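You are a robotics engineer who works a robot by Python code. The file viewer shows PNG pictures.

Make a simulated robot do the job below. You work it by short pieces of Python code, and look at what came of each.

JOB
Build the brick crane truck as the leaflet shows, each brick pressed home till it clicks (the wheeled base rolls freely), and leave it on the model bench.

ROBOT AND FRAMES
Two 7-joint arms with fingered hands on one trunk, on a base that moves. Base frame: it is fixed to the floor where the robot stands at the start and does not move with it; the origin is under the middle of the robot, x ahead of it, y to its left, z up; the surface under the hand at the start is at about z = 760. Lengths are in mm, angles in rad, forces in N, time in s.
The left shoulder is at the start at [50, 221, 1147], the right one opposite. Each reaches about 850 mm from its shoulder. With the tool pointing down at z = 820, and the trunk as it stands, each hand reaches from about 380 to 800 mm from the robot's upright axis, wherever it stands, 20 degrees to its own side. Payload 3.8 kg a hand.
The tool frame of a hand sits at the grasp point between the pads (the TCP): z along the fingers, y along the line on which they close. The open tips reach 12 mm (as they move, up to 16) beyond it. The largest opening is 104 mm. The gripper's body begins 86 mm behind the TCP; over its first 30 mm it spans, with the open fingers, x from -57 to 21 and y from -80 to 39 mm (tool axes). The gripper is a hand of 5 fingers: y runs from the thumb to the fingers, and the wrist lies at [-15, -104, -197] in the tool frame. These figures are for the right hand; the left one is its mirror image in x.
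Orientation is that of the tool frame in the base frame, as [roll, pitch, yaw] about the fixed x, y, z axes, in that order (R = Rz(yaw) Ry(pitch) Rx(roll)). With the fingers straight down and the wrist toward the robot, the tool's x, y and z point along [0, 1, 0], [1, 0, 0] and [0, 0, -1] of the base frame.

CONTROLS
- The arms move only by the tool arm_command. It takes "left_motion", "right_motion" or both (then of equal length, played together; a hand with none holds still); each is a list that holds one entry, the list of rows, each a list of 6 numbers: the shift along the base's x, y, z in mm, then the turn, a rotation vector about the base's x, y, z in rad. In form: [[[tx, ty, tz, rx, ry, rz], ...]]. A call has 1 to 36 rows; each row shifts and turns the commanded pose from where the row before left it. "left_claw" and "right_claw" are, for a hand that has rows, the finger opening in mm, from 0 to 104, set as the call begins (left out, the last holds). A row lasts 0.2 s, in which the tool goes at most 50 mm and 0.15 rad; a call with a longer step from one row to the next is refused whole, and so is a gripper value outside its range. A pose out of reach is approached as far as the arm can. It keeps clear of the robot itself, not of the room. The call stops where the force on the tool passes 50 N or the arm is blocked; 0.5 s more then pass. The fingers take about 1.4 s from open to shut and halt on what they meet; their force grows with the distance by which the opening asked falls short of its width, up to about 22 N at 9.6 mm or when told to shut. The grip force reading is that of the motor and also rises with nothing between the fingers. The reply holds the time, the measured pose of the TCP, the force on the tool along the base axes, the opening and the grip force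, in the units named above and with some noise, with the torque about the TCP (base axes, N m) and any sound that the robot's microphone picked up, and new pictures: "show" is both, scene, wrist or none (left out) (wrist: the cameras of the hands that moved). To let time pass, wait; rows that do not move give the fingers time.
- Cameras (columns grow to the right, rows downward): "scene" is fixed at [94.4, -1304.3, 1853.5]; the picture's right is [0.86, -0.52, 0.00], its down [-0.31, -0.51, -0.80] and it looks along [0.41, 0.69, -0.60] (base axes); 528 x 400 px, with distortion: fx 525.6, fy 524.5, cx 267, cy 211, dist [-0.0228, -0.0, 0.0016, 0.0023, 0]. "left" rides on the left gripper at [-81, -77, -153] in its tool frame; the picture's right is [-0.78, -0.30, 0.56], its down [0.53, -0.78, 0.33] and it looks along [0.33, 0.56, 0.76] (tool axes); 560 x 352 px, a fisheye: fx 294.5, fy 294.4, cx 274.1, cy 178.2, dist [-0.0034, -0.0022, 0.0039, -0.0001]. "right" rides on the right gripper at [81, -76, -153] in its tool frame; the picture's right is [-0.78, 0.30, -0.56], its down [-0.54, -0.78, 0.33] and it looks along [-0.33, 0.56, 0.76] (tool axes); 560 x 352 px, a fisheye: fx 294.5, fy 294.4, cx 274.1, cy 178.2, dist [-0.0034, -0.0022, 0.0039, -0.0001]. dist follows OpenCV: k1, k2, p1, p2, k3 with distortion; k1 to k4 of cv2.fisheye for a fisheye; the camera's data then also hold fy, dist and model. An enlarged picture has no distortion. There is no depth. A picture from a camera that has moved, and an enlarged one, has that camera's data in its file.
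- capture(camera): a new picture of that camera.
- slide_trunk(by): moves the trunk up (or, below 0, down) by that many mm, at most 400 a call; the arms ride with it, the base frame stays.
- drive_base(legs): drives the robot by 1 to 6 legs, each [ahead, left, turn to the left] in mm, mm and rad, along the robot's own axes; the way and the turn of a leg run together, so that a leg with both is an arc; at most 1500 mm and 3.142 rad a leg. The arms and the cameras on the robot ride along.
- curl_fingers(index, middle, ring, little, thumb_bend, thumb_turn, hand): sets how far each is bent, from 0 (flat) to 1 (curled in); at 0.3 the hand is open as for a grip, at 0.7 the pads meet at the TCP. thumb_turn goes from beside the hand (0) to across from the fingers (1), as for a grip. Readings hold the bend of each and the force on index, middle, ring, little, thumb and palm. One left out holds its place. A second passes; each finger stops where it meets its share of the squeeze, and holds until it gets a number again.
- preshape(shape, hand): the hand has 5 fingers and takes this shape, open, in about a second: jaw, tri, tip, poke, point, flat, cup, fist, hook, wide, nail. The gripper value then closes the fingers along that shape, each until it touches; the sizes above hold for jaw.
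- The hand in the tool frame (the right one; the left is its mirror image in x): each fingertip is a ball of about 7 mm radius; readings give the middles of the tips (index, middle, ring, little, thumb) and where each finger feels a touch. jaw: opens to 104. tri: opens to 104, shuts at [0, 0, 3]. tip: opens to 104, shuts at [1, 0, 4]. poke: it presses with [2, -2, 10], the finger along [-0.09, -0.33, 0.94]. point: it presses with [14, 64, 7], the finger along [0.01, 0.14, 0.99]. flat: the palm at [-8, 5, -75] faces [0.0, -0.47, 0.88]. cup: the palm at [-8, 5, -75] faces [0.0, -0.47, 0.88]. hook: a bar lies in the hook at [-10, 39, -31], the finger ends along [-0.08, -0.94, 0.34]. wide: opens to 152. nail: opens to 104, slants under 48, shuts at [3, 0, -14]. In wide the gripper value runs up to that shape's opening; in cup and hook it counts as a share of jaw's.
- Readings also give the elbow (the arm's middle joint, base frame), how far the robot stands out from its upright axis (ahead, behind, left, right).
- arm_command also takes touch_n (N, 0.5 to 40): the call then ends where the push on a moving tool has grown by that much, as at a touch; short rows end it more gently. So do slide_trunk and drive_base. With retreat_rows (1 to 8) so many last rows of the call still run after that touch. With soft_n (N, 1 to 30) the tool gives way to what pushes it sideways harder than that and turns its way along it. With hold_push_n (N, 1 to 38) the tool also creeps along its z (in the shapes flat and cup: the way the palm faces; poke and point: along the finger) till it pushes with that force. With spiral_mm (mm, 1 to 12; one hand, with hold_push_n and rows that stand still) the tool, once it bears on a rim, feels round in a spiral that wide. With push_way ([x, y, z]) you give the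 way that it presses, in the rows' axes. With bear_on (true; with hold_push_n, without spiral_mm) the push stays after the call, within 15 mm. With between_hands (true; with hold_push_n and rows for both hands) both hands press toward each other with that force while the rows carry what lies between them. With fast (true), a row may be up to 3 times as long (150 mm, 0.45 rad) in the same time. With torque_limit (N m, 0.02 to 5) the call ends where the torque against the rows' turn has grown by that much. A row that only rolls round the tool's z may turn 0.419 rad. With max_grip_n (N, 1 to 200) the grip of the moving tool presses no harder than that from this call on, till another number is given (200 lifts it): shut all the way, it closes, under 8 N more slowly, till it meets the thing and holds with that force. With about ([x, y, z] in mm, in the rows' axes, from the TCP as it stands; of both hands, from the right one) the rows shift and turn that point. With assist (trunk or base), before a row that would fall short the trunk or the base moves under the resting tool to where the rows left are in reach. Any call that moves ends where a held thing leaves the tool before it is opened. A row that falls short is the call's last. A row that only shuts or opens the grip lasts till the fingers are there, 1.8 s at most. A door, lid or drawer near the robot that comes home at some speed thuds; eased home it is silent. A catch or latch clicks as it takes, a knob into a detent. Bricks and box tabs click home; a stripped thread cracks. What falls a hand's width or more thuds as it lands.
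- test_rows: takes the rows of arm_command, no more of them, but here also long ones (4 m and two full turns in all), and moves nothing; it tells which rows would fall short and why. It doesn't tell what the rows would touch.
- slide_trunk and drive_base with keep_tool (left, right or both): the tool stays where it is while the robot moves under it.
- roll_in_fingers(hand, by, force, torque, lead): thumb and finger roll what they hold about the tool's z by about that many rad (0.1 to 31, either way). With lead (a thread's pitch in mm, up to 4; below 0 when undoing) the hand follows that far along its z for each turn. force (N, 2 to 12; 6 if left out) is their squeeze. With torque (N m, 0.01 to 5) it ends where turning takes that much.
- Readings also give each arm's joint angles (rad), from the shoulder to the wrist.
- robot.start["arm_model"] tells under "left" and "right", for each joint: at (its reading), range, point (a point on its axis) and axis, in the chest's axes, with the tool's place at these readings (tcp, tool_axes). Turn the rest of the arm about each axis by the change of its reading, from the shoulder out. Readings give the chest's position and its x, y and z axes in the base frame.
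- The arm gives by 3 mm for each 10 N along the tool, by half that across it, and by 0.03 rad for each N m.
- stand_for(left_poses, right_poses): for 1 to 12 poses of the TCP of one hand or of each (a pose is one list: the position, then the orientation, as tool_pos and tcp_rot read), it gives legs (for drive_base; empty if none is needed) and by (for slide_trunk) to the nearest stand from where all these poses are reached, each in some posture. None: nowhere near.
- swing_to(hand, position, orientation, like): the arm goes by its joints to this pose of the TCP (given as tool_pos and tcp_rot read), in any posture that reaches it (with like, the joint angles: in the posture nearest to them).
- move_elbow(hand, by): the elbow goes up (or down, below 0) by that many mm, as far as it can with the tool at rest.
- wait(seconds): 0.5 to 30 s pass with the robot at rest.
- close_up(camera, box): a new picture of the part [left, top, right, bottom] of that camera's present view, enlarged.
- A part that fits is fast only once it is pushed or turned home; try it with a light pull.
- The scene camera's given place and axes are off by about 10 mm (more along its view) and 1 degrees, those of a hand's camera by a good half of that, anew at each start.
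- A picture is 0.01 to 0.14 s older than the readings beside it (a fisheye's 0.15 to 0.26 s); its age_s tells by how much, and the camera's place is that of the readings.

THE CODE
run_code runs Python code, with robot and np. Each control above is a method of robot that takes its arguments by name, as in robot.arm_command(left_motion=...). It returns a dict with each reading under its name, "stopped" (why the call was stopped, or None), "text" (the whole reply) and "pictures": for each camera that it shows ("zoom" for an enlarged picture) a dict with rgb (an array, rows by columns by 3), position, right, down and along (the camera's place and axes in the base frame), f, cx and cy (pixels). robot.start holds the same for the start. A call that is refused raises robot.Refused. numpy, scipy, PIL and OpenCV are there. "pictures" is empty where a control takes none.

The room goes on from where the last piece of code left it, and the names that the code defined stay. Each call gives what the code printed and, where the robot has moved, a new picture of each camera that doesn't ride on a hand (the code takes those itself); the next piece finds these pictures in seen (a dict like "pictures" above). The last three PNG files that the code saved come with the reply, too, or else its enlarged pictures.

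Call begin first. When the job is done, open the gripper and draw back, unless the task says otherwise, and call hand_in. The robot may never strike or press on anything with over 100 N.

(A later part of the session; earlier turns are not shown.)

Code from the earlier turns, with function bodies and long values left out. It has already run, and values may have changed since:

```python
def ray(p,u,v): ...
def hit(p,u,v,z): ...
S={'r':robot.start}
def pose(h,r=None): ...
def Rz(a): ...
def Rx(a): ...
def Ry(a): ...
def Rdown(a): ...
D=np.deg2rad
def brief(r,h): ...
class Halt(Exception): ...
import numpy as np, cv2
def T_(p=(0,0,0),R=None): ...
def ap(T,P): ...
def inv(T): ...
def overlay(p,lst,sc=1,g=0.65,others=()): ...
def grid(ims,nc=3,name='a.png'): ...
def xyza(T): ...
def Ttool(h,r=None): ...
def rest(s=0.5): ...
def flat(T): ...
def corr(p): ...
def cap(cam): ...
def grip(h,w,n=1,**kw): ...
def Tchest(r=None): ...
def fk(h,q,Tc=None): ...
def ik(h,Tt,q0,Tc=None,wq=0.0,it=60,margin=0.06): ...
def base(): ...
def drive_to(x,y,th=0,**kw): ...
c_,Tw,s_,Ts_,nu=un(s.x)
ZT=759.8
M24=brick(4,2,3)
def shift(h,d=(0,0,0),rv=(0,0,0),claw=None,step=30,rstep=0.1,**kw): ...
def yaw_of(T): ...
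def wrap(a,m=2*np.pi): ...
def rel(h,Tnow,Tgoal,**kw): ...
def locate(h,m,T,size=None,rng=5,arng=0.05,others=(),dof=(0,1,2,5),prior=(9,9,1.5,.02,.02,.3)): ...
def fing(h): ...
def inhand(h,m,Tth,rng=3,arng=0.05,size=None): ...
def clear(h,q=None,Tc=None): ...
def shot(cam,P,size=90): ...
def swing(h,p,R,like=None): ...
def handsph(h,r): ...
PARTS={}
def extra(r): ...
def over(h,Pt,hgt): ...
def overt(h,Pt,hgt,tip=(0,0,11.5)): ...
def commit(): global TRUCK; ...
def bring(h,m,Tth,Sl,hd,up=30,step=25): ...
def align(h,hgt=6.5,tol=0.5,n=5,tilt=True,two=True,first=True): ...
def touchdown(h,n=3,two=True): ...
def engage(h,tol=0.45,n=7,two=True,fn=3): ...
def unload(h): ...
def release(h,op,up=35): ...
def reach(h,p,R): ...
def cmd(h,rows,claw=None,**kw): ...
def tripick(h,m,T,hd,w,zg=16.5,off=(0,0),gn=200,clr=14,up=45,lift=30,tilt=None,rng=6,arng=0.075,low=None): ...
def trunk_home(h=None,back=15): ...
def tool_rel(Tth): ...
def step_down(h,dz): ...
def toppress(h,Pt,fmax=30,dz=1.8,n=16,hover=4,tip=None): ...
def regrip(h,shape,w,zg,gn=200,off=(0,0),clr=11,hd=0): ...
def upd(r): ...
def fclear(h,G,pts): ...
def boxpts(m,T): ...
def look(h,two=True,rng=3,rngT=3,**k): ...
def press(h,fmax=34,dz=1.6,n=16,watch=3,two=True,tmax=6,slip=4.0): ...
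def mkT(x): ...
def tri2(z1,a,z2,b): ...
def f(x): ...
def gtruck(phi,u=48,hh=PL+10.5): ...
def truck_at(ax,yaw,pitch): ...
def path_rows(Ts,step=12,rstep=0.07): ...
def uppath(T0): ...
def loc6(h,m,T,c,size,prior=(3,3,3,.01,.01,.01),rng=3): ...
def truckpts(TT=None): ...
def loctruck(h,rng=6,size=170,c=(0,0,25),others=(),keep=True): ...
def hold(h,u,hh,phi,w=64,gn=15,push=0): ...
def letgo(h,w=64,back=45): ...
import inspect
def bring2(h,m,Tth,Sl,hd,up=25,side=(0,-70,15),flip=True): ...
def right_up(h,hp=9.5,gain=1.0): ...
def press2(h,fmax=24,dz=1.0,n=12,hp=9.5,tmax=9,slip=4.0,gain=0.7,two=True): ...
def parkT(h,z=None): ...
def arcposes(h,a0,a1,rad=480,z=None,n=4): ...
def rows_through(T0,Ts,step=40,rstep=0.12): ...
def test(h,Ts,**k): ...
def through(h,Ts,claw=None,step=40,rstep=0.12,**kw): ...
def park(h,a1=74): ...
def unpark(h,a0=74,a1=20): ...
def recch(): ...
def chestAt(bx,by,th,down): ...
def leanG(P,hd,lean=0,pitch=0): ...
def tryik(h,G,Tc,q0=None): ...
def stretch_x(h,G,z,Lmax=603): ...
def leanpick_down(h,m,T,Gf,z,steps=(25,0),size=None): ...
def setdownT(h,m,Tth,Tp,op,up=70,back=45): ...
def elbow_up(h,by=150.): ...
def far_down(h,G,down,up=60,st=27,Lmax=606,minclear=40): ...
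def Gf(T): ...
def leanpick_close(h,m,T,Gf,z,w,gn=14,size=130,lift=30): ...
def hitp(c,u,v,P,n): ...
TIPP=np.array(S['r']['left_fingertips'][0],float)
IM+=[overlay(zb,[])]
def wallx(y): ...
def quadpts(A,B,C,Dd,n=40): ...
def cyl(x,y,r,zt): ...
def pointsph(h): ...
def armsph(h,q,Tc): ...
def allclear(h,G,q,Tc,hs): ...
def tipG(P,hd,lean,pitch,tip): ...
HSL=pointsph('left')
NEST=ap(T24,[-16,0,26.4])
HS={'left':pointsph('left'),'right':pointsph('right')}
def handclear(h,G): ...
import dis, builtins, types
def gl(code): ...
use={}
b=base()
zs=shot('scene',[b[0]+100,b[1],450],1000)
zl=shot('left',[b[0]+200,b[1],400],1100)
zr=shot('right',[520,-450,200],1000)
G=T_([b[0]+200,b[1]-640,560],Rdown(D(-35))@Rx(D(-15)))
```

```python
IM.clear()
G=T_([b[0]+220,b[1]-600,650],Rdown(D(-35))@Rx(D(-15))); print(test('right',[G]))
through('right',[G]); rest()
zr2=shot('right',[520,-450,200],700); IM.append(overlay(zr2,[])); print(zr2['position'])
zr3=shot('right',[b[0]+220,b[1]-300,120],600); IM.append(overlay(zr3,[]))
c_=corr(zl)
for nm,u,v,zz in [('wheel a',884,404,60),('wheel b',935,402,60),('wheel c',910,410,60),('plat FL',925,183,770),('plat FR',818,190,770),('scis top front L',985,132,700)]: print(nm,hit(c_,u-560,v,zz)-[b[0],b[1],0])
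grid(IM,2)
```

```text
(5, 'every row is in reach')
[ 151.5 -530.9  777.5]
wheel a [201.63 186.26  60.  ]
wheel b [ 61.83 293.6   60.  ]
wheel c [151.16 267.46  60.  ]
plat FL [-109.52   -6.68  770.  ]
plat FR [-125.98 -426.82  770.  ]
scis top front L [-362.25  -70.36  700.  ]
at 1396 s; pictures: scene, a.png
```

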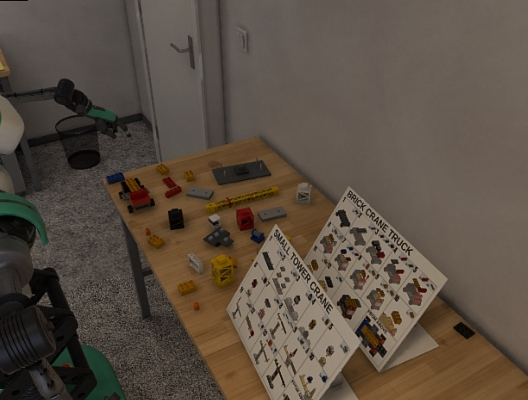

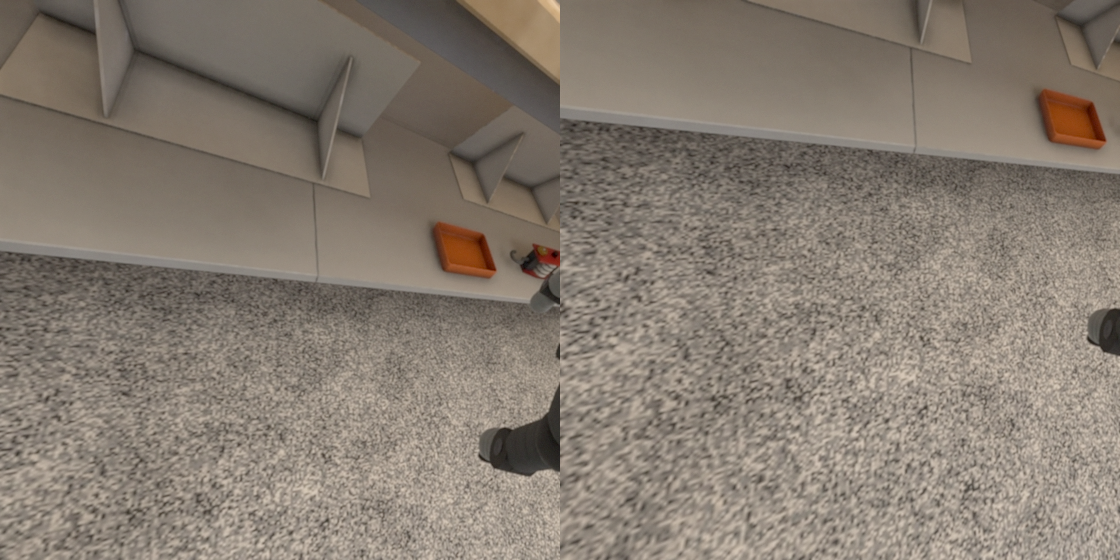

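```python
IM.clear()
def trig(obs):
    A=np.zeros((3,3));B=np.zeros(3)
    for z_,u,v in obs:
        c=corr(z_); d=ray(c,u,v); d=d/np.linalg.norm(d); M=np.eye(3)-np.outer(d,d); A+=M; B+=M@np.array(c['position'])
    return np.linalg.solve(A,B)
print('shelf',trig([(zr,274,287),(zr2,317,277)]))
G=T_([b[0]+300,b[1]-600,700],Rdown(D(10))@Rx(D(25))); print(test('right',[G]))
through('right',[G]); rest()
zr3=shot('right',[b[0]+190,b[1]-280,100],700); IM.append(overlay(zr3,[])); grid(IM,1)
```

```text
shelf [ 508.55 -652.01  282.09]
(9, 'every row is in reach')
at 1399 s; pictures: scene, a.png
```

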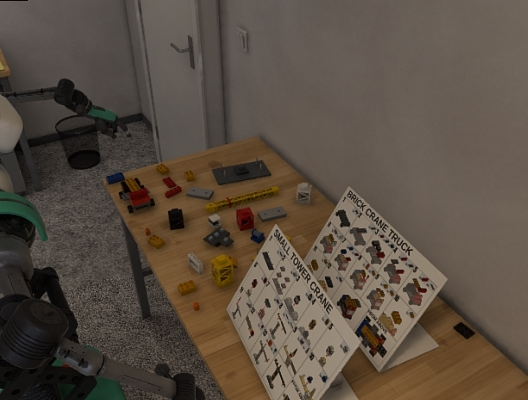

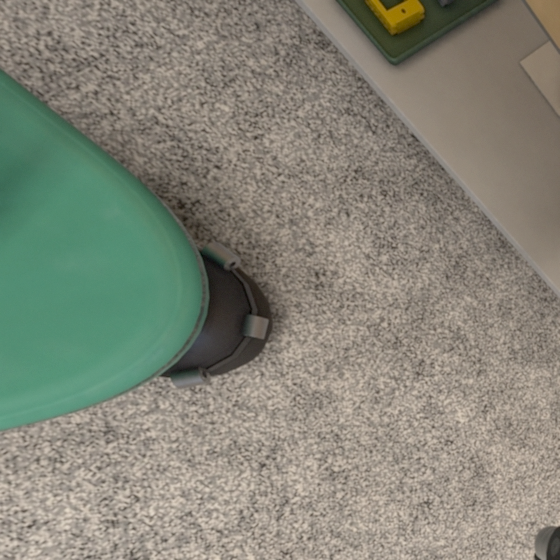

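```python
IM.clear()
c_=corr(zr3); print(c_['position'])
for zz in (30,100):
    print(zz,[np.round(hit(c_,u,v,zz)[:2]-b[:2]) for u,v in [(215,243),(240,260),(271,320),(250,360),(205,384),(175,387)]])
for zz in (150,220,280):
    print(zz,[np.round(hit(c_,u,v,zz)[:2]-b[:2]) for u,v in [(0,72),(120,165),(190,235),(208,295),(185,355),(120,400),(0,432)]])
# back to parking
through('right',[T_([b[0]+280,b[1]-620,900],Rdown(D(-35))),arcposes('right',74,74,rad=490,n=1)[0]]); print(pose('right')[0],S['r']['right_elbow'])
```

```text
[ 254.13 -584.56  866.39]
30 [array([216., -88.]), array([ 220., -130.]), array([ 171., -233.]), array([  93., -261.]), array([  17., -244.]), array([ -13., -219.])]
100 [array([ 221., -124.]), array([ 225., -163.]), array([ 179., -258.]), array([ 108., -283.]), array([  39., -268.]), array([  11., -244.])]
150 [array([225., 127.]), array([227., -14.]), array([ 211., -124.]), array([ 159., -197.]), array([  72., -239.]), array([ -24., -232.]), array([-128., -177.])]
220 [array([230.,  64.]), array([232., -63.]), array([ 218., -163.]), array([ 171., -229.]), array([  92., -267.]), array([   6., -261.]), array([ -88., -211.])]
280 [array([234.,   9.]), array([ 236., -106.]), array([ 223., -197.]), array([ 180., -256.]), array([ 109., -290.]), array([  31., -285.]), array([ -55., -240.])]
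Traceback (most recent call last):
  File "code157", line 8, in <module>
    through('right',[T_([b[0]+280,b[1]-620,900],Rdown(D(-35))),arcposes('right',74,74,rad=490,n=1)[0]]); print(pose('right')[0],S['r']['right_elbow'])
    ~~~~~~~^^^^^^^^^^^^^^^^^^^^^^^^^^^^^^^^^^^^^^^^^^^^^^^^^^^^^^^^^^^^^^^^^^^^^^^^^^^^^^^^^^^^^^^^^^^^
  File "code129", line 5, in through
    if 'would fall short' in t: raise Halt(t)
                                ^^^^^^^^^^^^^
Halt: right hand would fall short: row 11, 12 (row 11: joint 2, 7 at its end (1 is at the shoulder); short by 40.0 mm and 0.105 rad; another posture of the arm reaches the last pose; with assist the robot looks for a place from which the rows are in reach)
right fingertips at the last pose, as now bent (base frame): [[170.0, -791.0, 979.0], [137.0, -755.0, 1030.0], [122.0, -760.0, 1039.0], [112.0, -765.0, 1045.0], [124.0, -715.0, 981.0]]
at 1400 s; pictures: scene
```

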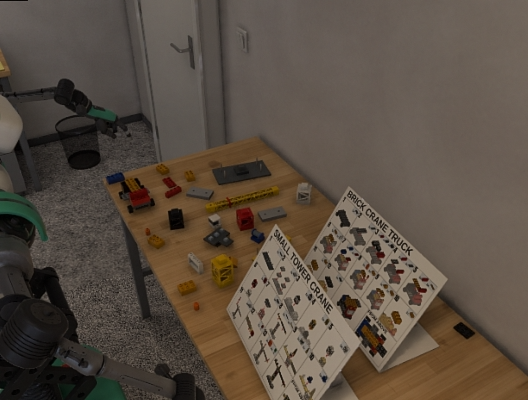

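```python
print(S['r']['right_joint angles'])
through('right',[T_([b[0]+230,b[1]-640,880],Rdown(D(-25)))]); rest(); print(S['r']['right_joint angles'])
QPARK=np.array([1.35,2.45,-1.43,1.98,1.42,-0.85,0.65])
Tp=arcposes('right',72,72,rad=490,n=1)[0]
swing('right',Tp[:3,3],Tp[:3,:3],like=QPARK); print(pose('right')[0],S['r']['right_elbow'])
for bx,th in ((130,-50),(140,-42)):
  for down in (60,90,120):
    for sy in (-200,-260):
      by=sy-(221*np.cos(D(th))+90*np.sin(D(th))); Tc=chestAt(bx,by,D(th),down); best=None
      for hd in (-86,-94,-102,-110):
        for pitch in (6,12,18,24):
          for lean in (30,40,50):
            G=tipG(NEST,D(hd),D(lean),D(pitch),TIPP)
            hc=handclear('left',G)
            if min(hc['leaf'],hc['wall'])<8: continue
            q,e=ik('left',G,[1.2,0.9,-0.85,0.8,2.2,-0.7,-1.6],Tc,it=60)
            if e>1: continue
            _,p,_=fk('left',q,Tc); L=np.linalg.norm(p[5]-p[1])
            if L>616: continue
            c=allclear('left',G,q,Tc,HSL); s_=min(c['leaf'],c['leaf2'],c['wall']+5,c['bench']+25)
            if best is None or s_>best[0]: best=(s_,hd,pitch,lean,round(L),c,np.round(q,2),np.round(p[3]))
      print(bx,th,down,round(by),best)
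```

```text
[0.876, 1.648, -1.513, 1.403, -1.168, 0.637, 2.519]
[0.911, 2.368, -1.557, 1.918, -0.766, 0.255, 2.649]
swing [ 1.45  2.51 -1.44  1.96  1.4  -0.91  0.61] 0.11503779561703742 [1.412, 2.513, -1.431, 1.967, 1.419, -0.88, 0.621] None
[ 161.5 -748.1  979.4] [-172.5, -478.2, 1217.0]
130 -50 60 -273 (7, -94, 12, 40, 614, {'leaf': 7, 'leaf2': 149, 'tall': 80, 'wall': 18, 'bench': 27}, array([ 1.24,  0.85, -0.85,  0.53,  2.09, -0.62, -1.93]), array([ 623., -197.,  984.]))
130 -50 60 -333 (19, -102, 12, 50, 610, {'leaf': 19, 'leaf2': 132, 'tall': 59, 'wall': 24, 'bench': 18}, array([ 1.04,  0.95, -0.63,  0.6 ,  2.29, -0.7 , -2.33]), array([ 616., -213.,  969.]))
130 -50 90 -273 (22, -94, 24, 40, 605, {'leaf': 22, 'leaf2': 171, 'tall': 49, 'wall': 17, 'bench': 12}, array([ 1.11,  0.93, -0.65,  0.68,  2.3 , -0.62, -2.03]), array([ 625., -171.,  934.]))
130 -50 90 -333 (22, -94, 24, 40, 598, {'leaf': 22, 'leaf2': 153, 'tall': 43, 'wall': 17, 'bench': 12}, array([ 0.97,  1.05, -0.58,  0.76,  2.42, -0.66, -2.08]), array([ 619., -189.,  936.]))
130 -50 120 -273 (22, -94, 24, 40, 585, {'leaf': 22, 'leaf2': 198, 'tall': 27, 'wall': 17, 'bench': 12}, array([ 1.12,  1.06, -0.67,  0.89,  2.28, -0.56, -1.86]), array([ 633., -144.,  911.]))
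130 -50 120 -333 (22, -94, 24, 40, 580, {'leaf': 22, 'leaf2': 175, 'tall': 35, 'wall': 17, 'bench': 12}, array([ 0.95,  1.18, -0.58,  0.94,  2.44, -0.61, -1.97]), array([ 624., -166.,  919.]))
140 -42 60 -304 None
140 -42 60 -364 (19, -102, 12, 50, 614, {'leaf': 19, 'leaf2': 120, 'tall': 55, 'wall': 24, 'bench': 18}, array([ 1.17,  0.81, -0.7 ,  0.53,  2.21, -0.74, -2.34]), array([ 613., -226.,  969.]))
140 -42 90 -304 (22, -94, 24, 40, 608, {'leaf': 22, 'leaf2': 163, 'tall': 46, 'wall': 17, 'bench': 12}, array([ 1.22,  0.79, -0.71,  0.63,  2.23, -0.65, -2.03]), array([ 621., -179.,  932.]))
140 -42 90 -364 (22, -94, 24, 40, 601, {'leaf': 22, 'leaf2': 145, 'tall': 33, 'wall': 17, 'bench': 12}, array([ 1.11,  0.91, -0.66,  0.72,  2.31, -0.7 , -2.06]), array([ 615., -197.,  931.]))
140 -42 120 -304 (22, -94, 24, 40, 587, {'leaf': 22, 'leaf2': 192, 'tall': 20, 'wall': 17, 'bench': 12}, array([ 1.23,  0.93, -0.75,  0.87,  2.19, -0.59, -1.84]), array([ 630., -149.,  905.]))
140 -42 120 -364 (22, -94, 24, 40, 582, {'leaf': 22, 'leaf2': 170, 'tall': 25, 'wall': 17, 'bench': 12}, array([ 1.12,  1.04, -0.67,  0.92,  2.29, -0.65, -1.92]), array([ 621., -171.,  908.]))
at 1406 s; pictures: scene
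```

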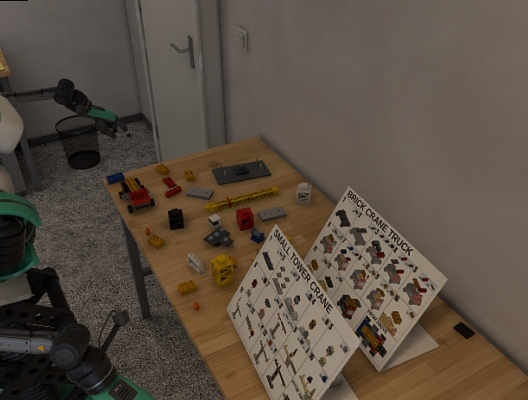

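```python
IM.clear()
through('left',arcposes('left',30,55,rad=470,n=3)); rest(); print(pose('left')[0],S['r']['left_joint angles'])
drive_to(-30,-300,0.0); drive_to(*base()[:2],D(-50)); print(pose('left')[0],pose('right')[0],clear('left'),clear('right'))
drive_to(70,-300,D(-50)); print(pose('left')[0],clear('left'),clear('right'))
zs=shot('scene',[330,-300,750],800); IM.append(overlay(zs,[])); grid(IM,1)
```

```text
[272.7 542.2 982.1] [1.475, 2.262, -1.339, 2.11, 1.302, -1.033, 0.752]
drive [-28.4, -287.8, 0.009] None [364.0, 386.0, 662.0, 742.0]
drive [-27.6, -293.1, -0.872] None [364.0, 360.0, 660.0, 744.0]
[ 623.2 -134.3  981.5] [-443.3 -868.9  979.4] {'leaf': (251, 'hand'), 'wall': (394, 'hand'), 'tall': (179, 'hand'), 'bench': (296, 'wrist')} {'leaf': (715, 'upper'), 'wall': (1187, 'upper'), 'tall': (717, 'upper'), 'bench': (609, 'upper')}
drive [71.5, -298.4, -0.871] None [364.0, 393.0, 659.0, 745.0]
[ 721.7 -140.6  983.8] {'leaf': (216, 'hand'), 'wall': (298, 'hand'), 'tall': (156, 'hand'), 'bench': (298, 'wrist')} {'leaf': (632, 'upper'), 'wall': (1091, 'upper'), 'tall': (635, 'upper'), 'bench': (531, 'upper')}
at 1416 s; pictures: scene, a.png
```

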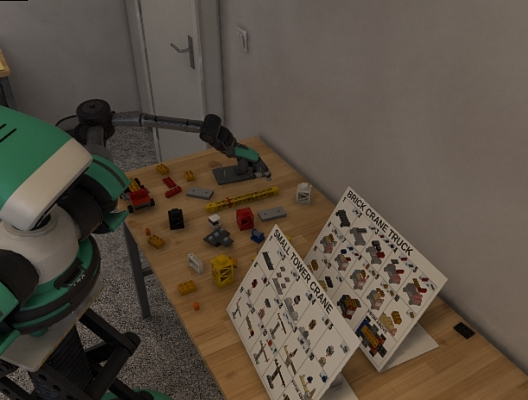

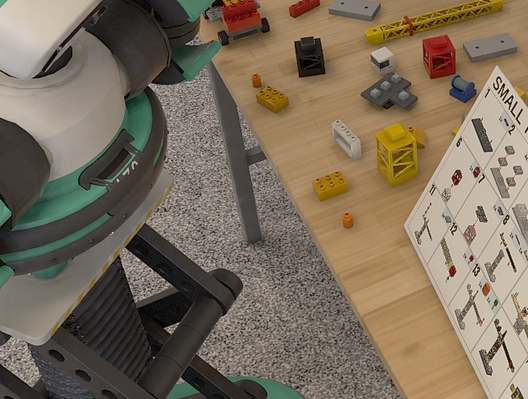

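```python
IM.clear()
drive_to(130,-300,base()[2])
def dragG(y,x=None,up=0):
    t=np.clip((y+440)/150,0,1); x=1014+(1006-1014)*np.clip((y+519)/230,0,1) if x is None else x
    return tipG([x,y,786.2+up],D(-96),D(43-13*t),D(20-22*t),TIPP)
Tc=chestAt(*base(),95); q=np.array([1.1,0.95,-0.65,0.7,2.3,-0.62,-2.05])
for y,up in [(-519,0),(-519,20),(-480,0),(-440,0),(-400,0),(-360,0),(-320,0),(-290,0),(-290,80),(-340,70),(-400,40),(-460,25)]:
    G=dragG(y,up=up); q,e=ik('left',G,q,Tc); _,p,_=fk('left',q,Tc); print(y,up,round(e),round(np.linalg.norm(p[5]-p[1])),np.round(p[3]),np.round(p[5]),allclear('left',G,q,Tc,HSL),np.round(q,2))
```

```text
drive [130.0, -300.0, -0.874] None [364.0, 384.0, 659.0, 745.0]
-519 0 0 594 [ 625. -169.  935.] [ 924. -296.  884.] {'leaf': 20, 'leaf2': 174, 'tall': 51, 'wall': 19, 'bench': 16} [ 1.06  1.04 -0.66  0.8   2.29 -0.6  -2.01]
-519 20 0 589 [ 626. -161.  944.] [ 924. -296.  903.] {'leaf': 18, 'leaf2': 182, 'tall': 60, 'wall': 19, 'bench': 36} [ 1.08  1.08 -0.68  0.85  2.27 -0.59 -1.94]
-480 0 0 589 [ 619. -141.  939.] [ 922. -257.  884.] {'leaf': 33, 'leaf2': 201, 'tall': 49, 'wall': 22, 'bench': 16} [ 0.94  1.12 -0.59  0.85  2.38 -0.62 -2.06]
-440 0 0 587 [ 613. -118.  944.] [ 921. -217.  884.] {'leaf': 49, 'leaf2': 224, 'tall': 23, 'wall': 24, 'bench': 16} [ 0.82  1.19 -0.51  0.87  2.48 -0.66 -2.13]
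-400 0 0 589 [ 614. -106.  965.] [ 929. -187.  911.] {'leaf': 70, 'leaf2': 238, 'tall': 35, 'wall': 22, 'bench': 25} [ 0.87  1.27 -0.59  0.86  2.41 -0.76 -2.04]
-360 0 0 593 [ 615. -101.  980.] [ 936. -161.  937.] {'leaf': 100, 'leaf2': 243, 'tall': 60, 'wall': 21, 'bench': 30} [ 0.94  1.32 -0.65  0.81  2.3  -0.88 -1.96]
-320 0 0 600 [ 618. -103.  989.] [ 944. -138.  961.] {'leaf': 125, 'leaf2': 243, 'tall': 66, 'wall': 19, 'bench': 31} [ 1.05  1.33 -0.7   0.73  2.16 -1.01 -1.92]
-290 0 0 606 [ 621. -108.  995.] [ 950. -123.  977.] {'leaf': 141, 'leaf2': 239, 'tall': 62, 'wall': 18, 'bench': 31} [ 1.15  1.32 -0.73  0.65  2.04 -1.11 -1.9 ]
-290 80 0 604 [ 623. -107. 1018.] [ 950. -123. 1057.] {'leaf': 120, 'leaf2': 243, 'tall': 121, 'wall': 18, 'bench': 111} [ 1.37  1.35 -0.73  0.68  1.85 -1.26 -1.78]
-340 70 0 591 [ 616.  -93. 1007.] [ 940. -149. 1019.] {'leaf': 92, 'leaf2': 251, 'tall': 107, 'wall': 20, 'bench': 100} [ 1.14  1.39 -0.68  0.84  2.11 -1.03 -1.79]
-400 40 0 582 [614. -96. 985.] [ 929. -187.  951.] {'leaf': 75, 'leaf2': 247, 'tall': 65, 'wall': 22, 'bench': 65} [ 0.94  1.34 -0.64  0.92  2.39 -0.77 -1.94]
-460 25 0 582 [ 617. -120.  956.] [ 922. -237.  908.] {'leaf': 46, 'leaf2': 223, 'tall': 44, 'wall': 23, 'bench': 41} [ 0.92  1.21 -0.61  0.92  2.44 -0.63 -2.03]
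at 1418 s; pictures: scene
```

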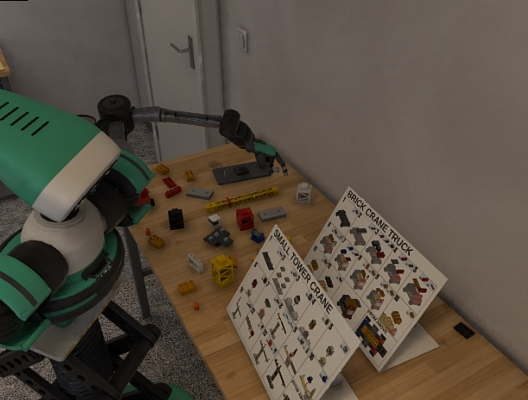

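```python
IM.clear()
def nowclear(h,hs=None):
    return allclear(h,Ttool(h),S['r'][h+'_joint angles'],Tchest(),HS[h] if hs is None else hs)
G=dragG(-270); z0_=G[2,3]+60+95
Ge=G.copy(); Ge[:3,3]=[stretch_x('left',G,z0_,604),G[1,3],z0_]; print(Ge[:3,3])
Gm=T_([850,-130,990],Rdown(D(-35))@Ry(D(10)))
q=np.array(S['r']['left_joint angles'])
for T in (Gm,Ge):
    q,e=ik('left',T,q); print(np.round(q,2),round(e),allclear('left',T,q,Tchest(),HSL))
print(test('left',[Gm,Ge]))
through('left',[Gm,Ge]); rest(); print(nowclear('left'))
far_down('left',G,95,up=60,Lmax=604); print(nowclear('left'),S['r']['left_joint angles'])
T24,i,z=locate('left',M24,PARTS['yel24'],size=200,rng=12); print(xyza(T24),i['inl'],i['nvis']); IM.append(overlay(z,[(M24,T24)])); grid(IM,1)
```

```text
[1001.78 -209.82  950.43]
[ 1.49  2.09 -1.34  1.77  1.55 -0.93 -0.06] 0 {'leaf': 180, 'leaf2': 249, 'tall': 169, 'wall': 163, 'bench': 235}
[ 1.65  1.39 -1.54  0.68  2.26 -1.1  -1.87] 0 {'leaf': 108, 'leaf2': 300, 'tall': 162, 'wall': 42, 'bench': 186}
(15, 'every row is in reach')
{'leaf': 108, 'leaf2': 302, 'tall': 161, 'wall': 42, 'bench': 185}
[1004.4 -208.9  949.5] [604.9, -76.9, 1159.8] 241
   [-199.0, 257.0] 201 [1006.8 -211.6  925.2] [600.3, -76.0, 1126.1] 217
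   [-175.0, 281.0] 174 [1010.6 -209.8  903.1] [607.9, -87.5, 1112.8] 195
   [-152.0, 304.0] 159 [1018.7 -209.8  878.5] [616.6, -95.5, 1083.0] 170
   [-126.0, 330.0] 135 [1024.1 -210.   854.6] [620.4, -94.9, 1050.4] 145
{'leaf': 141, 'leaf2': 256, 'tall': 92, 'wall': 20, 'bench': 91} [2.19, 1.422, -2.058, 0.681, 2.412, -1.108, -1.936]
(1021.02 -535.40 759.09 | r0.00 p0.00 yaw -75.72) 281 353
at 1446 s; pictures: scene, a.png
```

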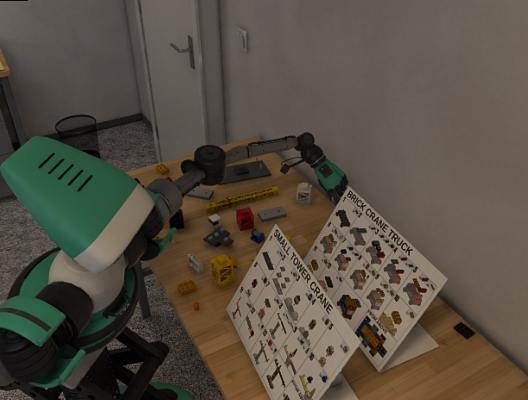

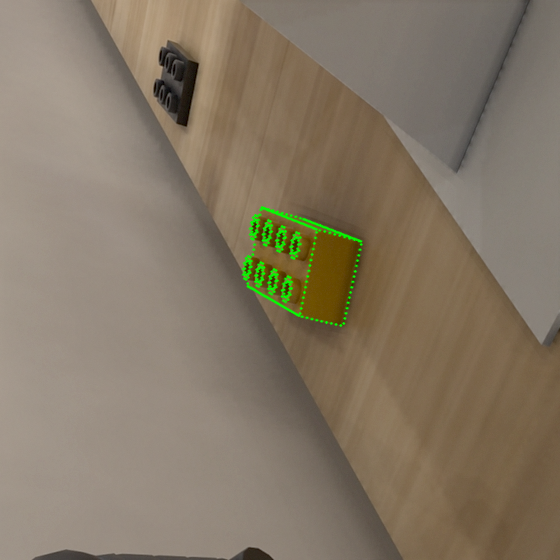

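```python
IM.clear()
def gmove(h,G,n=3,step=15):
    rest(); r=rel(h,Ttool(h),G,touch_n=n,step=step,rstep=0.05)
    if r['stopped']: print(brief(r,h)); raise Halt('touched')
    rest(); return r
for y,up in [(-340,55),(-400,40),(-455,28)]:
    gmove('left',dragG(y,up=up)); print(y,nowclear('left'),S['r']['left_elbow'])
T24,i,z=locate('left',M24,T24,size=170,rng=6); print(xyza(T24),i['inl'],i['nvis']); IM.append(overlay(z,[(M24,T24)]))
zs=shot('scene',[920,-330,880],400); IM.append(overlay(zs,[])); grid(IM,2)
```

```text
-340 {'leaf': 98, 'leaf2': 255, 'tall': 98, 'wall': 19, 'bench': 82} [622.1, -94.4, 1041.8]
-400 {'leaf': 76, 'leaf2': 251, 'tall': 68, 'wall': 21, 'bench': 66} [621.5, -98.1, 1027.6]
-455 {'leaf': 46, 'leaf2': 233, 'tall': 40, 'wall': 26, 'bench': 44} [622.5, -106.9, 994.8]
(1019.35 -535.66 760.56 | r0.00 p0.00 yaw -75.74) 206 326
at 1458 s; pictures: scene, a.png
```

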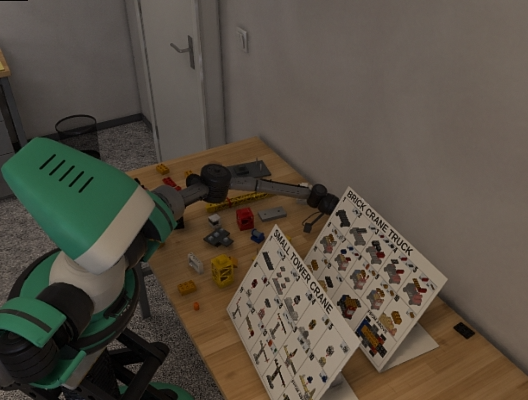

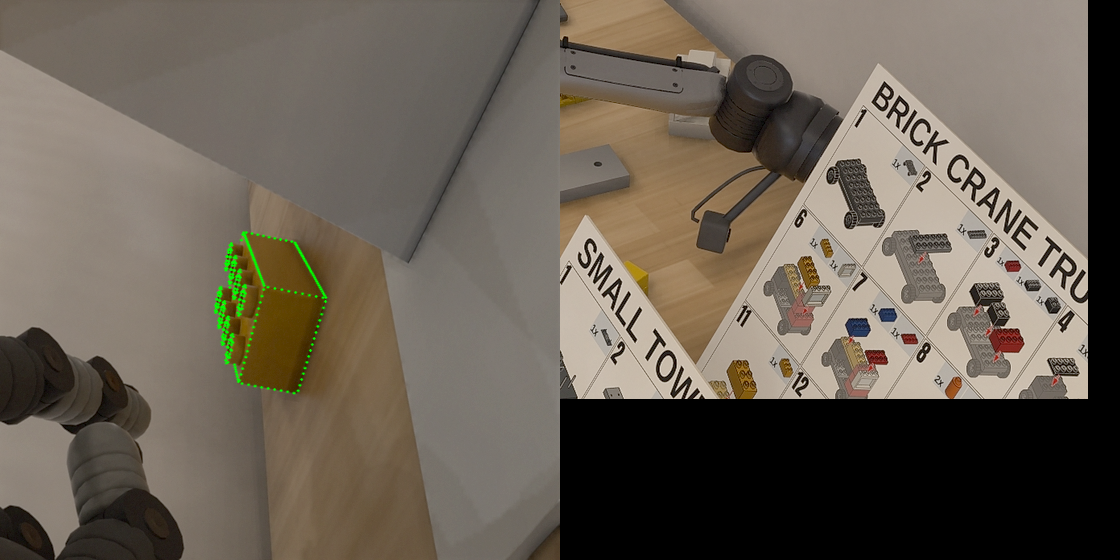

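```python
IM.clear()
NEST=ap(flat(T24),[-16,0,26.4]); NEST[2]=786.2; print(NEST)
gmove('left',dragG(NEST[1],x=NEST[0],up=13),step=10); print(nowclear('left'),S['r']['left_elbow'])
T24,i,z=locate('left',M24,T24,size=150,rng=3); print(xyza(T24),i['inl'],i['nvis']); 
tip=ap(z['Tt'],np.array(S['r']['left_fingertips'][0])); print('tip in brick',ap(inv(T24),tip))
ball={'P':np.zeros((0,3))}
IM.append(overlay(z,[(M24,T24)]))
zs=shot('scene',[880,-330,860],300); IM.append(overlay(zs,[])); grid(IM,2)
```

```text
[1015.41 -520.15  786.2 ]
{'leaf': 21, 'leaf2': 185, 'tall': 76, 'wall': 18, 'bench': 31} [630.9, -162.5, 964.2]
(1017.84 -533.60 760.73 | r0.00 p0.00 yaw -76.20) 154 324
tip in brick [-13.69   0.88  40.24]
at 1462 s; pictures: scene, a.png
```

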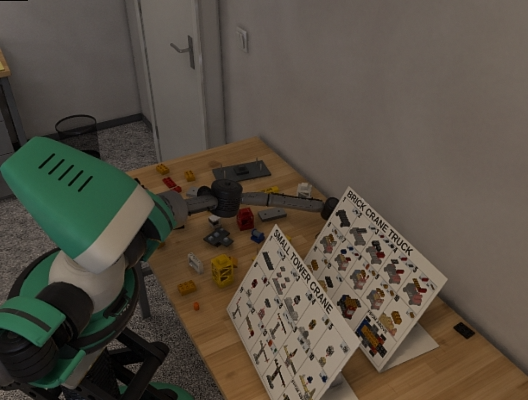

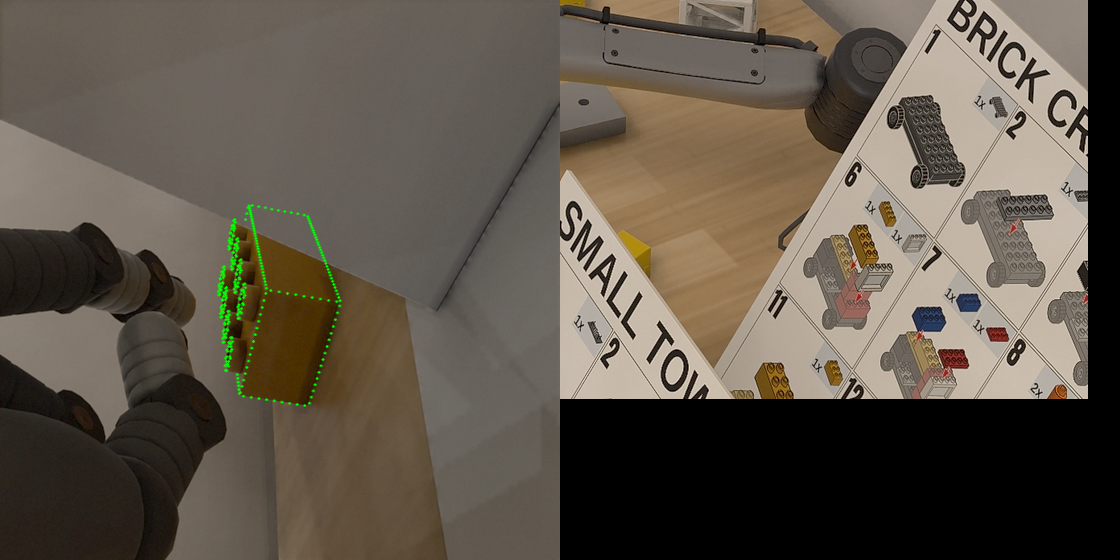

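```python
IM.clear()
r=cmd('left',[[0,0.08,-1.2,0,0,0]]*15,touch_n=1.5); print(brief(r,'left')[:120]); rest()
print(S['r']['left_mean force'],S['r']['left_finger forces'],S['r']['left_touch'])
tip=ap(Ttool('left'),np.array(S['r']['left_fingertips'][0])); print('tip',tip,ap(inv(T24),tip))
z=shot('left',ap(T24,[0,0,15]),150); IM.append(overlay(z,[(M24,T24)])); grid(IM,1)
```

```text
[left] t=1465.9 p=[1032.  -459.4  773.4] rpy=[2.683, -0.7, 0.2] F=[-1.0, -0.9, 1.5] open=95.9 grip=0.0 STOP:stopped in r
[0.29, 0.16, 0.64] [1.0, 0.0, 0.0, 0.0, 0.0, 0.0] [[-17.0, 65.4, 2.7], None, None, None, None]
tip [1015.58 -520.03  786.54] [-13.72   1.04  25.81]
at 1466 s; pictures: scene, a.png
```

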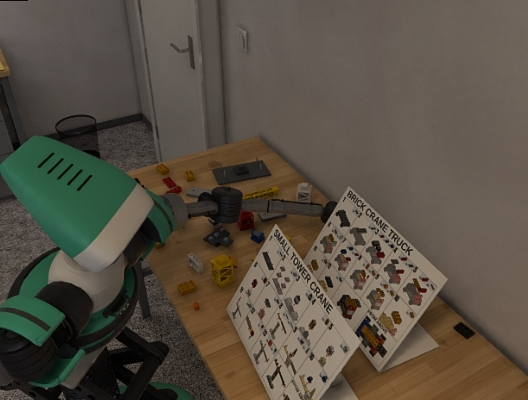

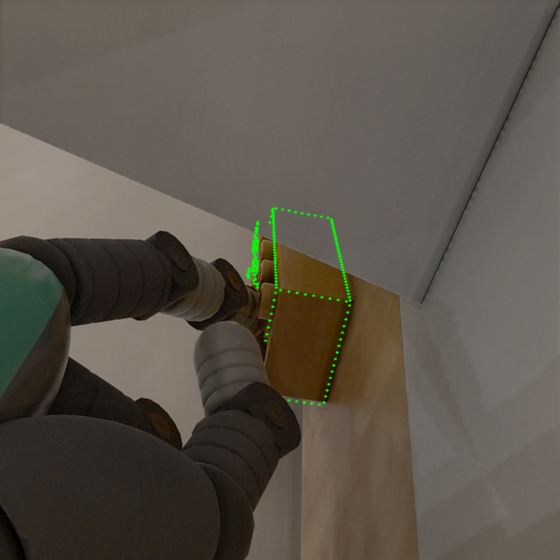

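```python
IM.clear()
def tipnow(h='left'): return ap(Ttool(h),np.array(S['r'][h+'_fingertips'][0]))
for k in range(2):
    r=shift('left',[-1.5,30,0],step=4,touch_n=6); rest(); print(r['stopped'],tipnow(),S['r']['left_mean force'],S['r']['left_finger forces'][0],nowclear('left'))
    Tg=T24.copy(); Tg[:3,3]+=[-1.5,30,0]
    T24,i,z=locate('left',M24,Tg,size=150,rng=4,arng=0.1); print(xyza(T24),i['inl'],i['nvis']); IM.append(overlay(z,[(M24,T24)]))
grid(IM,2)
```

```text
None [1013.31 -491.74  784.62] [-0.05, -0.43, 2.13] 2.3 {'leaf': 29, 'leaf2': 194, 'tall': 58, 'wall': 21, 'bench': 14}
(1014.49 -502.92 759.60 | r0.00 p0.00 yaw -74.47) 69 186
None [1013.3  -458.76  785.02] [-0.49, -0.39, 1.03] 1.6 {'leaf': 40, 'leaf2': 213, 'tall': 35, 'wall': 21, 'bench': 15}
(1015.90 -475.66 760.25 | r0.00 p0.00 yaw -77.22) 118 202
at 1472 s; pictures: scene, a.png
```

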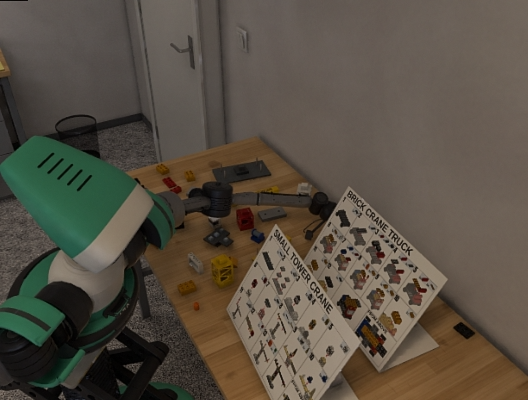

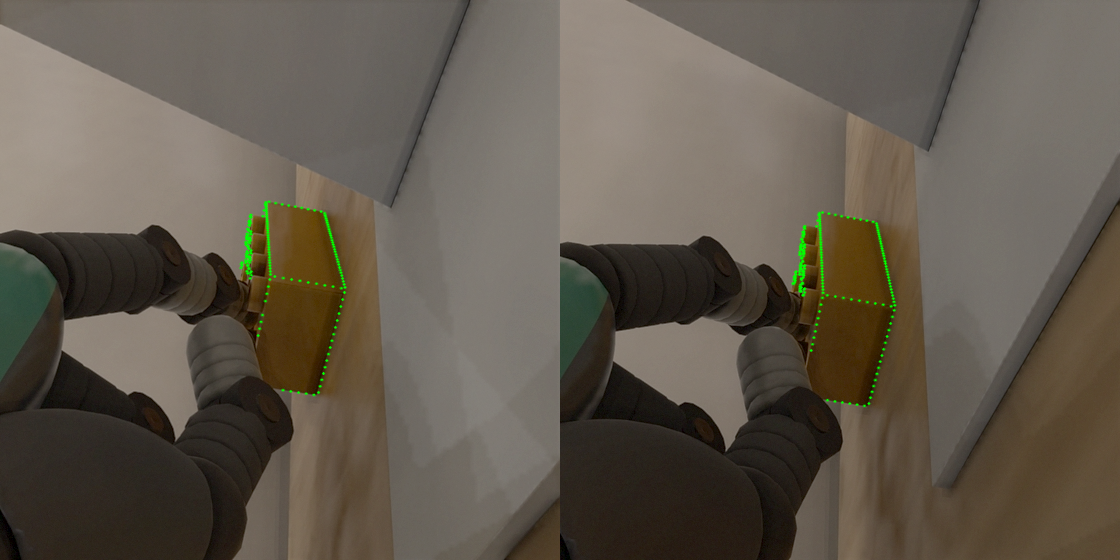

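```python
IM.clear()
for y1 in (-410,-350,-285):
    y0_=tipnow()[1]; ys=np.linspace(y0_,y1,7)
    Ts=[dragG(y,up=-0.7) for y in ys]; T0=Ttool('left'); 
    rows=rows_through(T0,Ts[1:],step=6,rstep=0.03)
    r=cmd('left',rows,touch_n=6); rest(); print(r['stopped'],tipnow(),S['r']['left_mean force'],S['r']['left_finger forces'][0],nowclear('left'))
    if r['stopped']: break
    Tg=T24.copy(); Tg[:3,3]=tipnow()-ap(T_((0,0,0),T24[:3,:3]),[-16,0,0]); Tg[2,3]=ZT
    T24,i,z=locate('left',M24,Tg,size=150,rng=4,arng=0.15); print(xyza(T24),i['inl'],i['nvis']); IM.append(overlay(z,[(M24,T24)]))
    if i['inl']<0.3*i['nvis']: break
grid(IM,3)
```

```text
None [1008.86 -411.67  785.27] [-0.11, -0.2, 0.6] 0.7 {'leaf': 62, 'leaf2': 234, 'tall': 29, 'wall': 24, 'bench': 22}
(1011.95 -424.83 759.52 | r0.00 p0.00 yaw -77.74) 121 187
None [1009.16 -347.86  788.35] [0.41, 0.21, 0.71] 0.4 {'leaf': 111, 'leaf2': 243, 'tall': 66, 'wall': 19, 'bench': 31}
(1012.41 -367.64 758.63 | r0.00 p0.00 yaw -79.66) 150 199
None [1006.5  -287.38  786.01] [-0.41, -1.22, 5.06] 5.5 {'leaf': 142, 'leaf2': 242, 'tall': 58, 'wall': 20, 'bench': 31}
(1007.82 -306.74 758.62 | r0.00 p0.00 yaw -80.32) 156 208
at 1482 s; pictures: scene, a.png
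```

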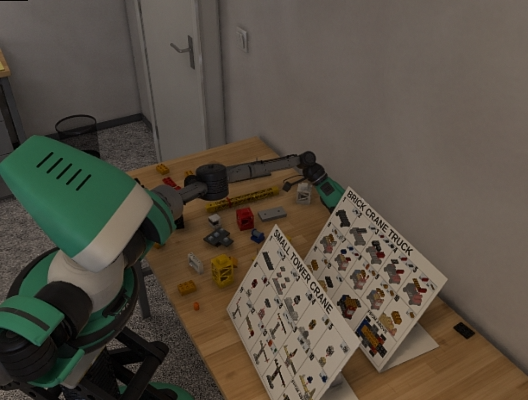

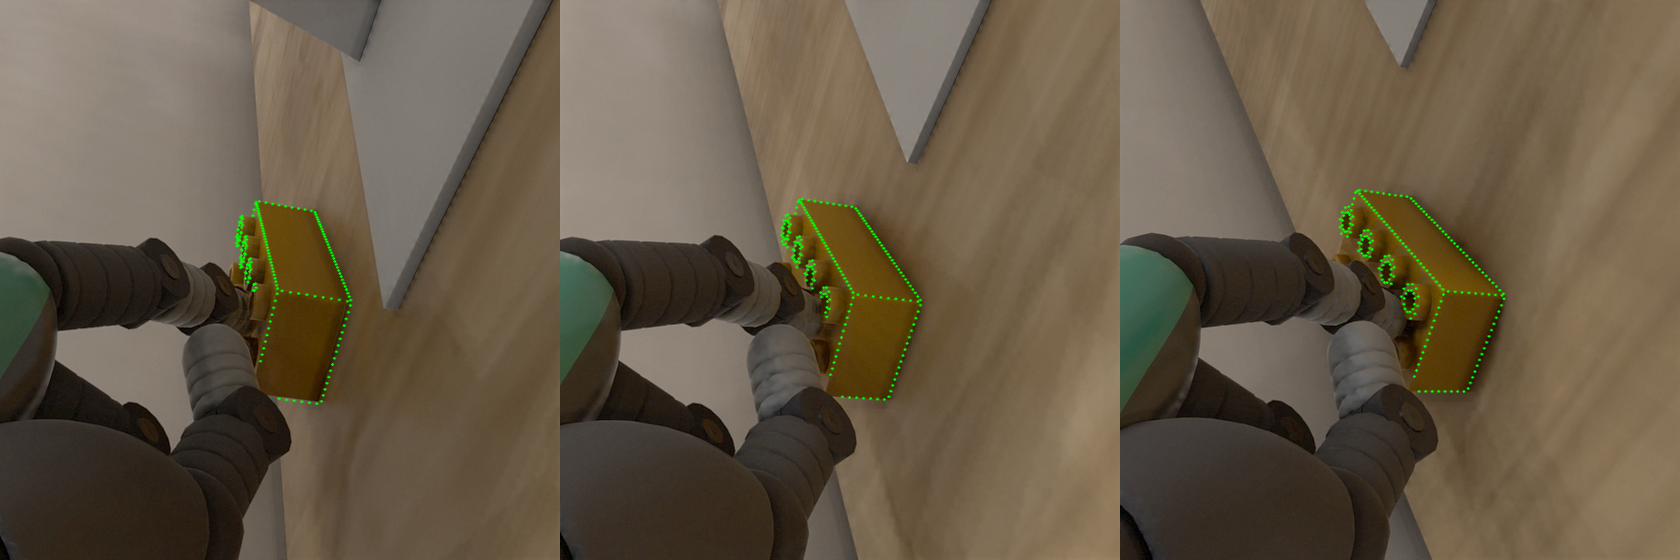

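```python
IM.clear()
shift('left',[0,0,25],step=8); shift('left',[-25,0,50],step=15)
upd(robot.preshape(shape='tip',hand='left')); grip('left',78); rest()
T24=flat(T24); T24[2,3]=ZT; TF0=T24.copy()
def Gf(T):
    G=leanG(ap(T,[0,0,10.3]),yaw_of(TF0)+wrap(yaw_of(T)-yaw_of(TF0)),D(20)); return T_(G[:3,1]*1.0)@G
def hs_now(h):
    s=-1 if h=='left' else 1
    return np.vstack([handsph(h,S['r']),[[84*s,-82,-162,28],[-15*s,-104,-197,48]]])
q=np.array(S['r']['left_joint angles'])
for up in (60,0):
    G=T_([0,0,up])@Gf(T24); q,e=ik('left',G,q); _,p,_=fk('left',q,Tchest()); print(up,round(e),round(np.linalg.norm(p[5]-p[1])),allclear('left',G,q,Tchest(),hs_now('left')))
gmove('left',T_([0,0,55])@Gf(T24)); print(nowclear('left',hs_now('left')))
T24,i,z=locate('left',M24,T24,size=150,rng=6); print(xyza(T24),i['inl'],i['nvis']); IM.append(overlay(z,[(M24,T24)]))
T24,z=leanpick_down('left',M24,T24,Gf,z,size=140); grid(IM,2)
```

```text
60 0 581 {'leaf': 72, 'leaf2': 232, 'tall': 108, 'wall': 26, 'bench': 62}
0 0 585 {'leaf': 80, 'leaf2': 227, 'tall': 86, 'wall': 26, 'bench': 2}
{'leaf': 73, 'leaf2': 232, 'tall': 109, 'wall': 25, 'bench': 56}
(1008.20 -302.43 758.55 | r0.00 p0.00 yaw -81.27) 320 354
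elbow [623.3, -113.6, 985.5] 101
(1007.13 -300.90 759.00 | r0.00 p0.00 yaw -81.36) 302 345 off [ -0.11   0.29 -24.68]
elbow [621.7, -113.7, 979.1] 89
(1008.15 -300.41 759.72 | r0.00 p0.00 yaw -80.92) 230 330 off [0.27 0.02 0.8 ]
at 1497 s; pictures: scene, a.png
```

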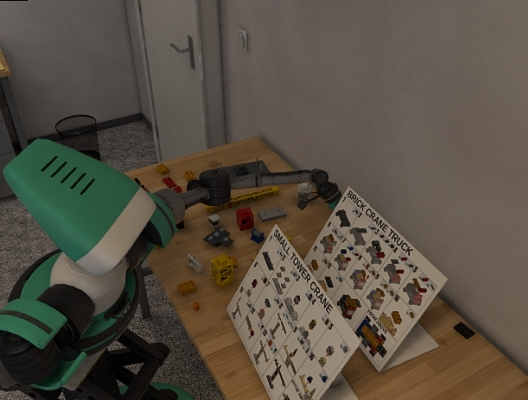

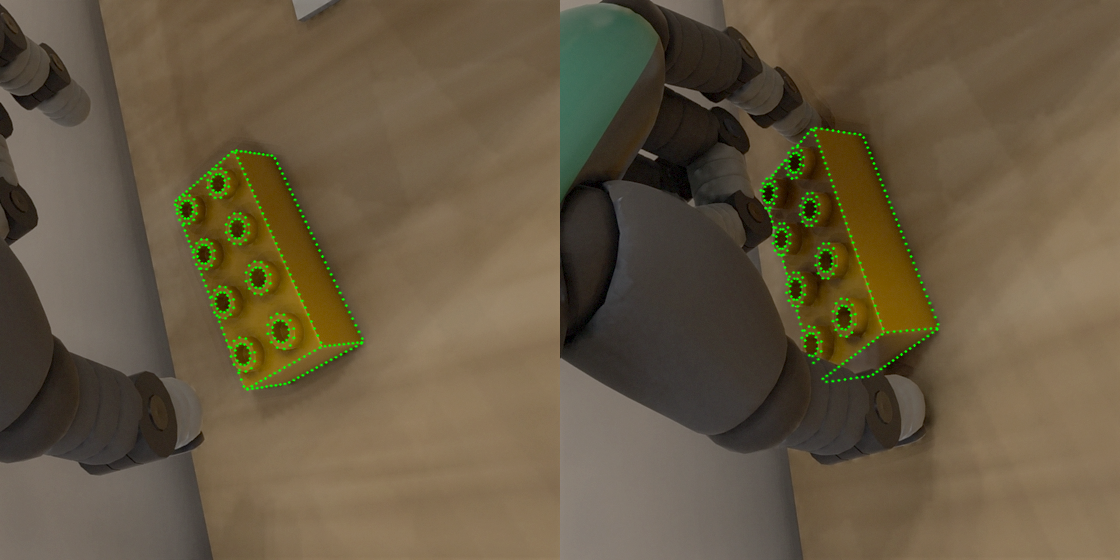

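```python
IM.clear()
Tth=leanpick_close('left',M24,T24,Gf,z,64,size=140)
shift('left',[-10,60,50],step=12); rest(); print(nowclear('left',hs_now('left')))
trunk_home('left',back=12); rest(); print(nowclear('left',hs_now('left')),fing('left'))
R=pose('left')[1]; hd=np.arctan2(R[1,1],R[0,1])
through('left',[T_([880,-130,985],Rz(D(-50)-hd)@R),T_([790,-110,990],Rz(D(-25)-hd)@R)],step=30); rest(); print(nowclear('left',hs_now('left')),S['r']['left_joint angles'])
Tth=inhand('left',M24,Tth,rng=3); grid(IM,2)
```

```text
open 56.8 grip 14.3 ff [13.6, 0.1, 0.0, 0.1, 13.5, 0.0] tips [[-0.3, 34.9, 4.0], [9.8, -2.6, -59.0], [-1.0, -37.3, 2.9]] F [-0.4, -0.3, -0.2]
open 56.8 grip 14.1 ff [13.6, 0.0, 0.0, 0.1, 13.6, 0.1] tips [[-0.3, 34.9, 4.0], [9.8, -2.6, -59.0], [-1.0, -37.3, 2.9]] F [0.1, 0.5, -0.3]
held (1008.90 -299.48 787.62 | r-0.07 p-0.23 yaw -81.57) | in tool [-2.94 -0.7  13.44] 241 301 [0.122, 0.153, 0.133, 0.002, 0.002, 0.002]
{'leaf': 111, 'leaf2': 261, 'tall': 92, 'wall': 41, 'bench': 81}
trunk [-171.0, 285.0] [150.4, -323.2, 1096.1] None
trunk [-216.0, 240.0] [140.3, -311.3, 1142.8] None
trunk [-224.0, 232.0] [136.5, -308.5, 1150.9] None
{'leaf': 74, 'leaf2': 259, 'tall': 146, 'wall': 76, 'bench': 179} open 56.4 grip 13.7 ff [13.9, 0.1, 0.0, 0.0, 14.1, 0.0] tips [[-1.1, 34.4, 4.3], [9.8, -2.6, -59.0], [-0.6, -39.0, 2.7]] F [0.6, -0.3, -0.6]
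{'leaf': 233, 'leaf2': 215, 'tall': 55, 'wall': 232, 'bench': 107} [-0.093, 0.675, 1.11, 2.135, 0.576, -1.782, -0.267]
held (791.42 -108.50 975.49 | r0.23 p-0.28 yaw -25.55) | in tool [-3.07 -0.36 13.43] 245 316 [0.126, 0.164, 0.139, 0.002, 0.002, 0.002]
at 1513 s; pictures: scene, a.png
```

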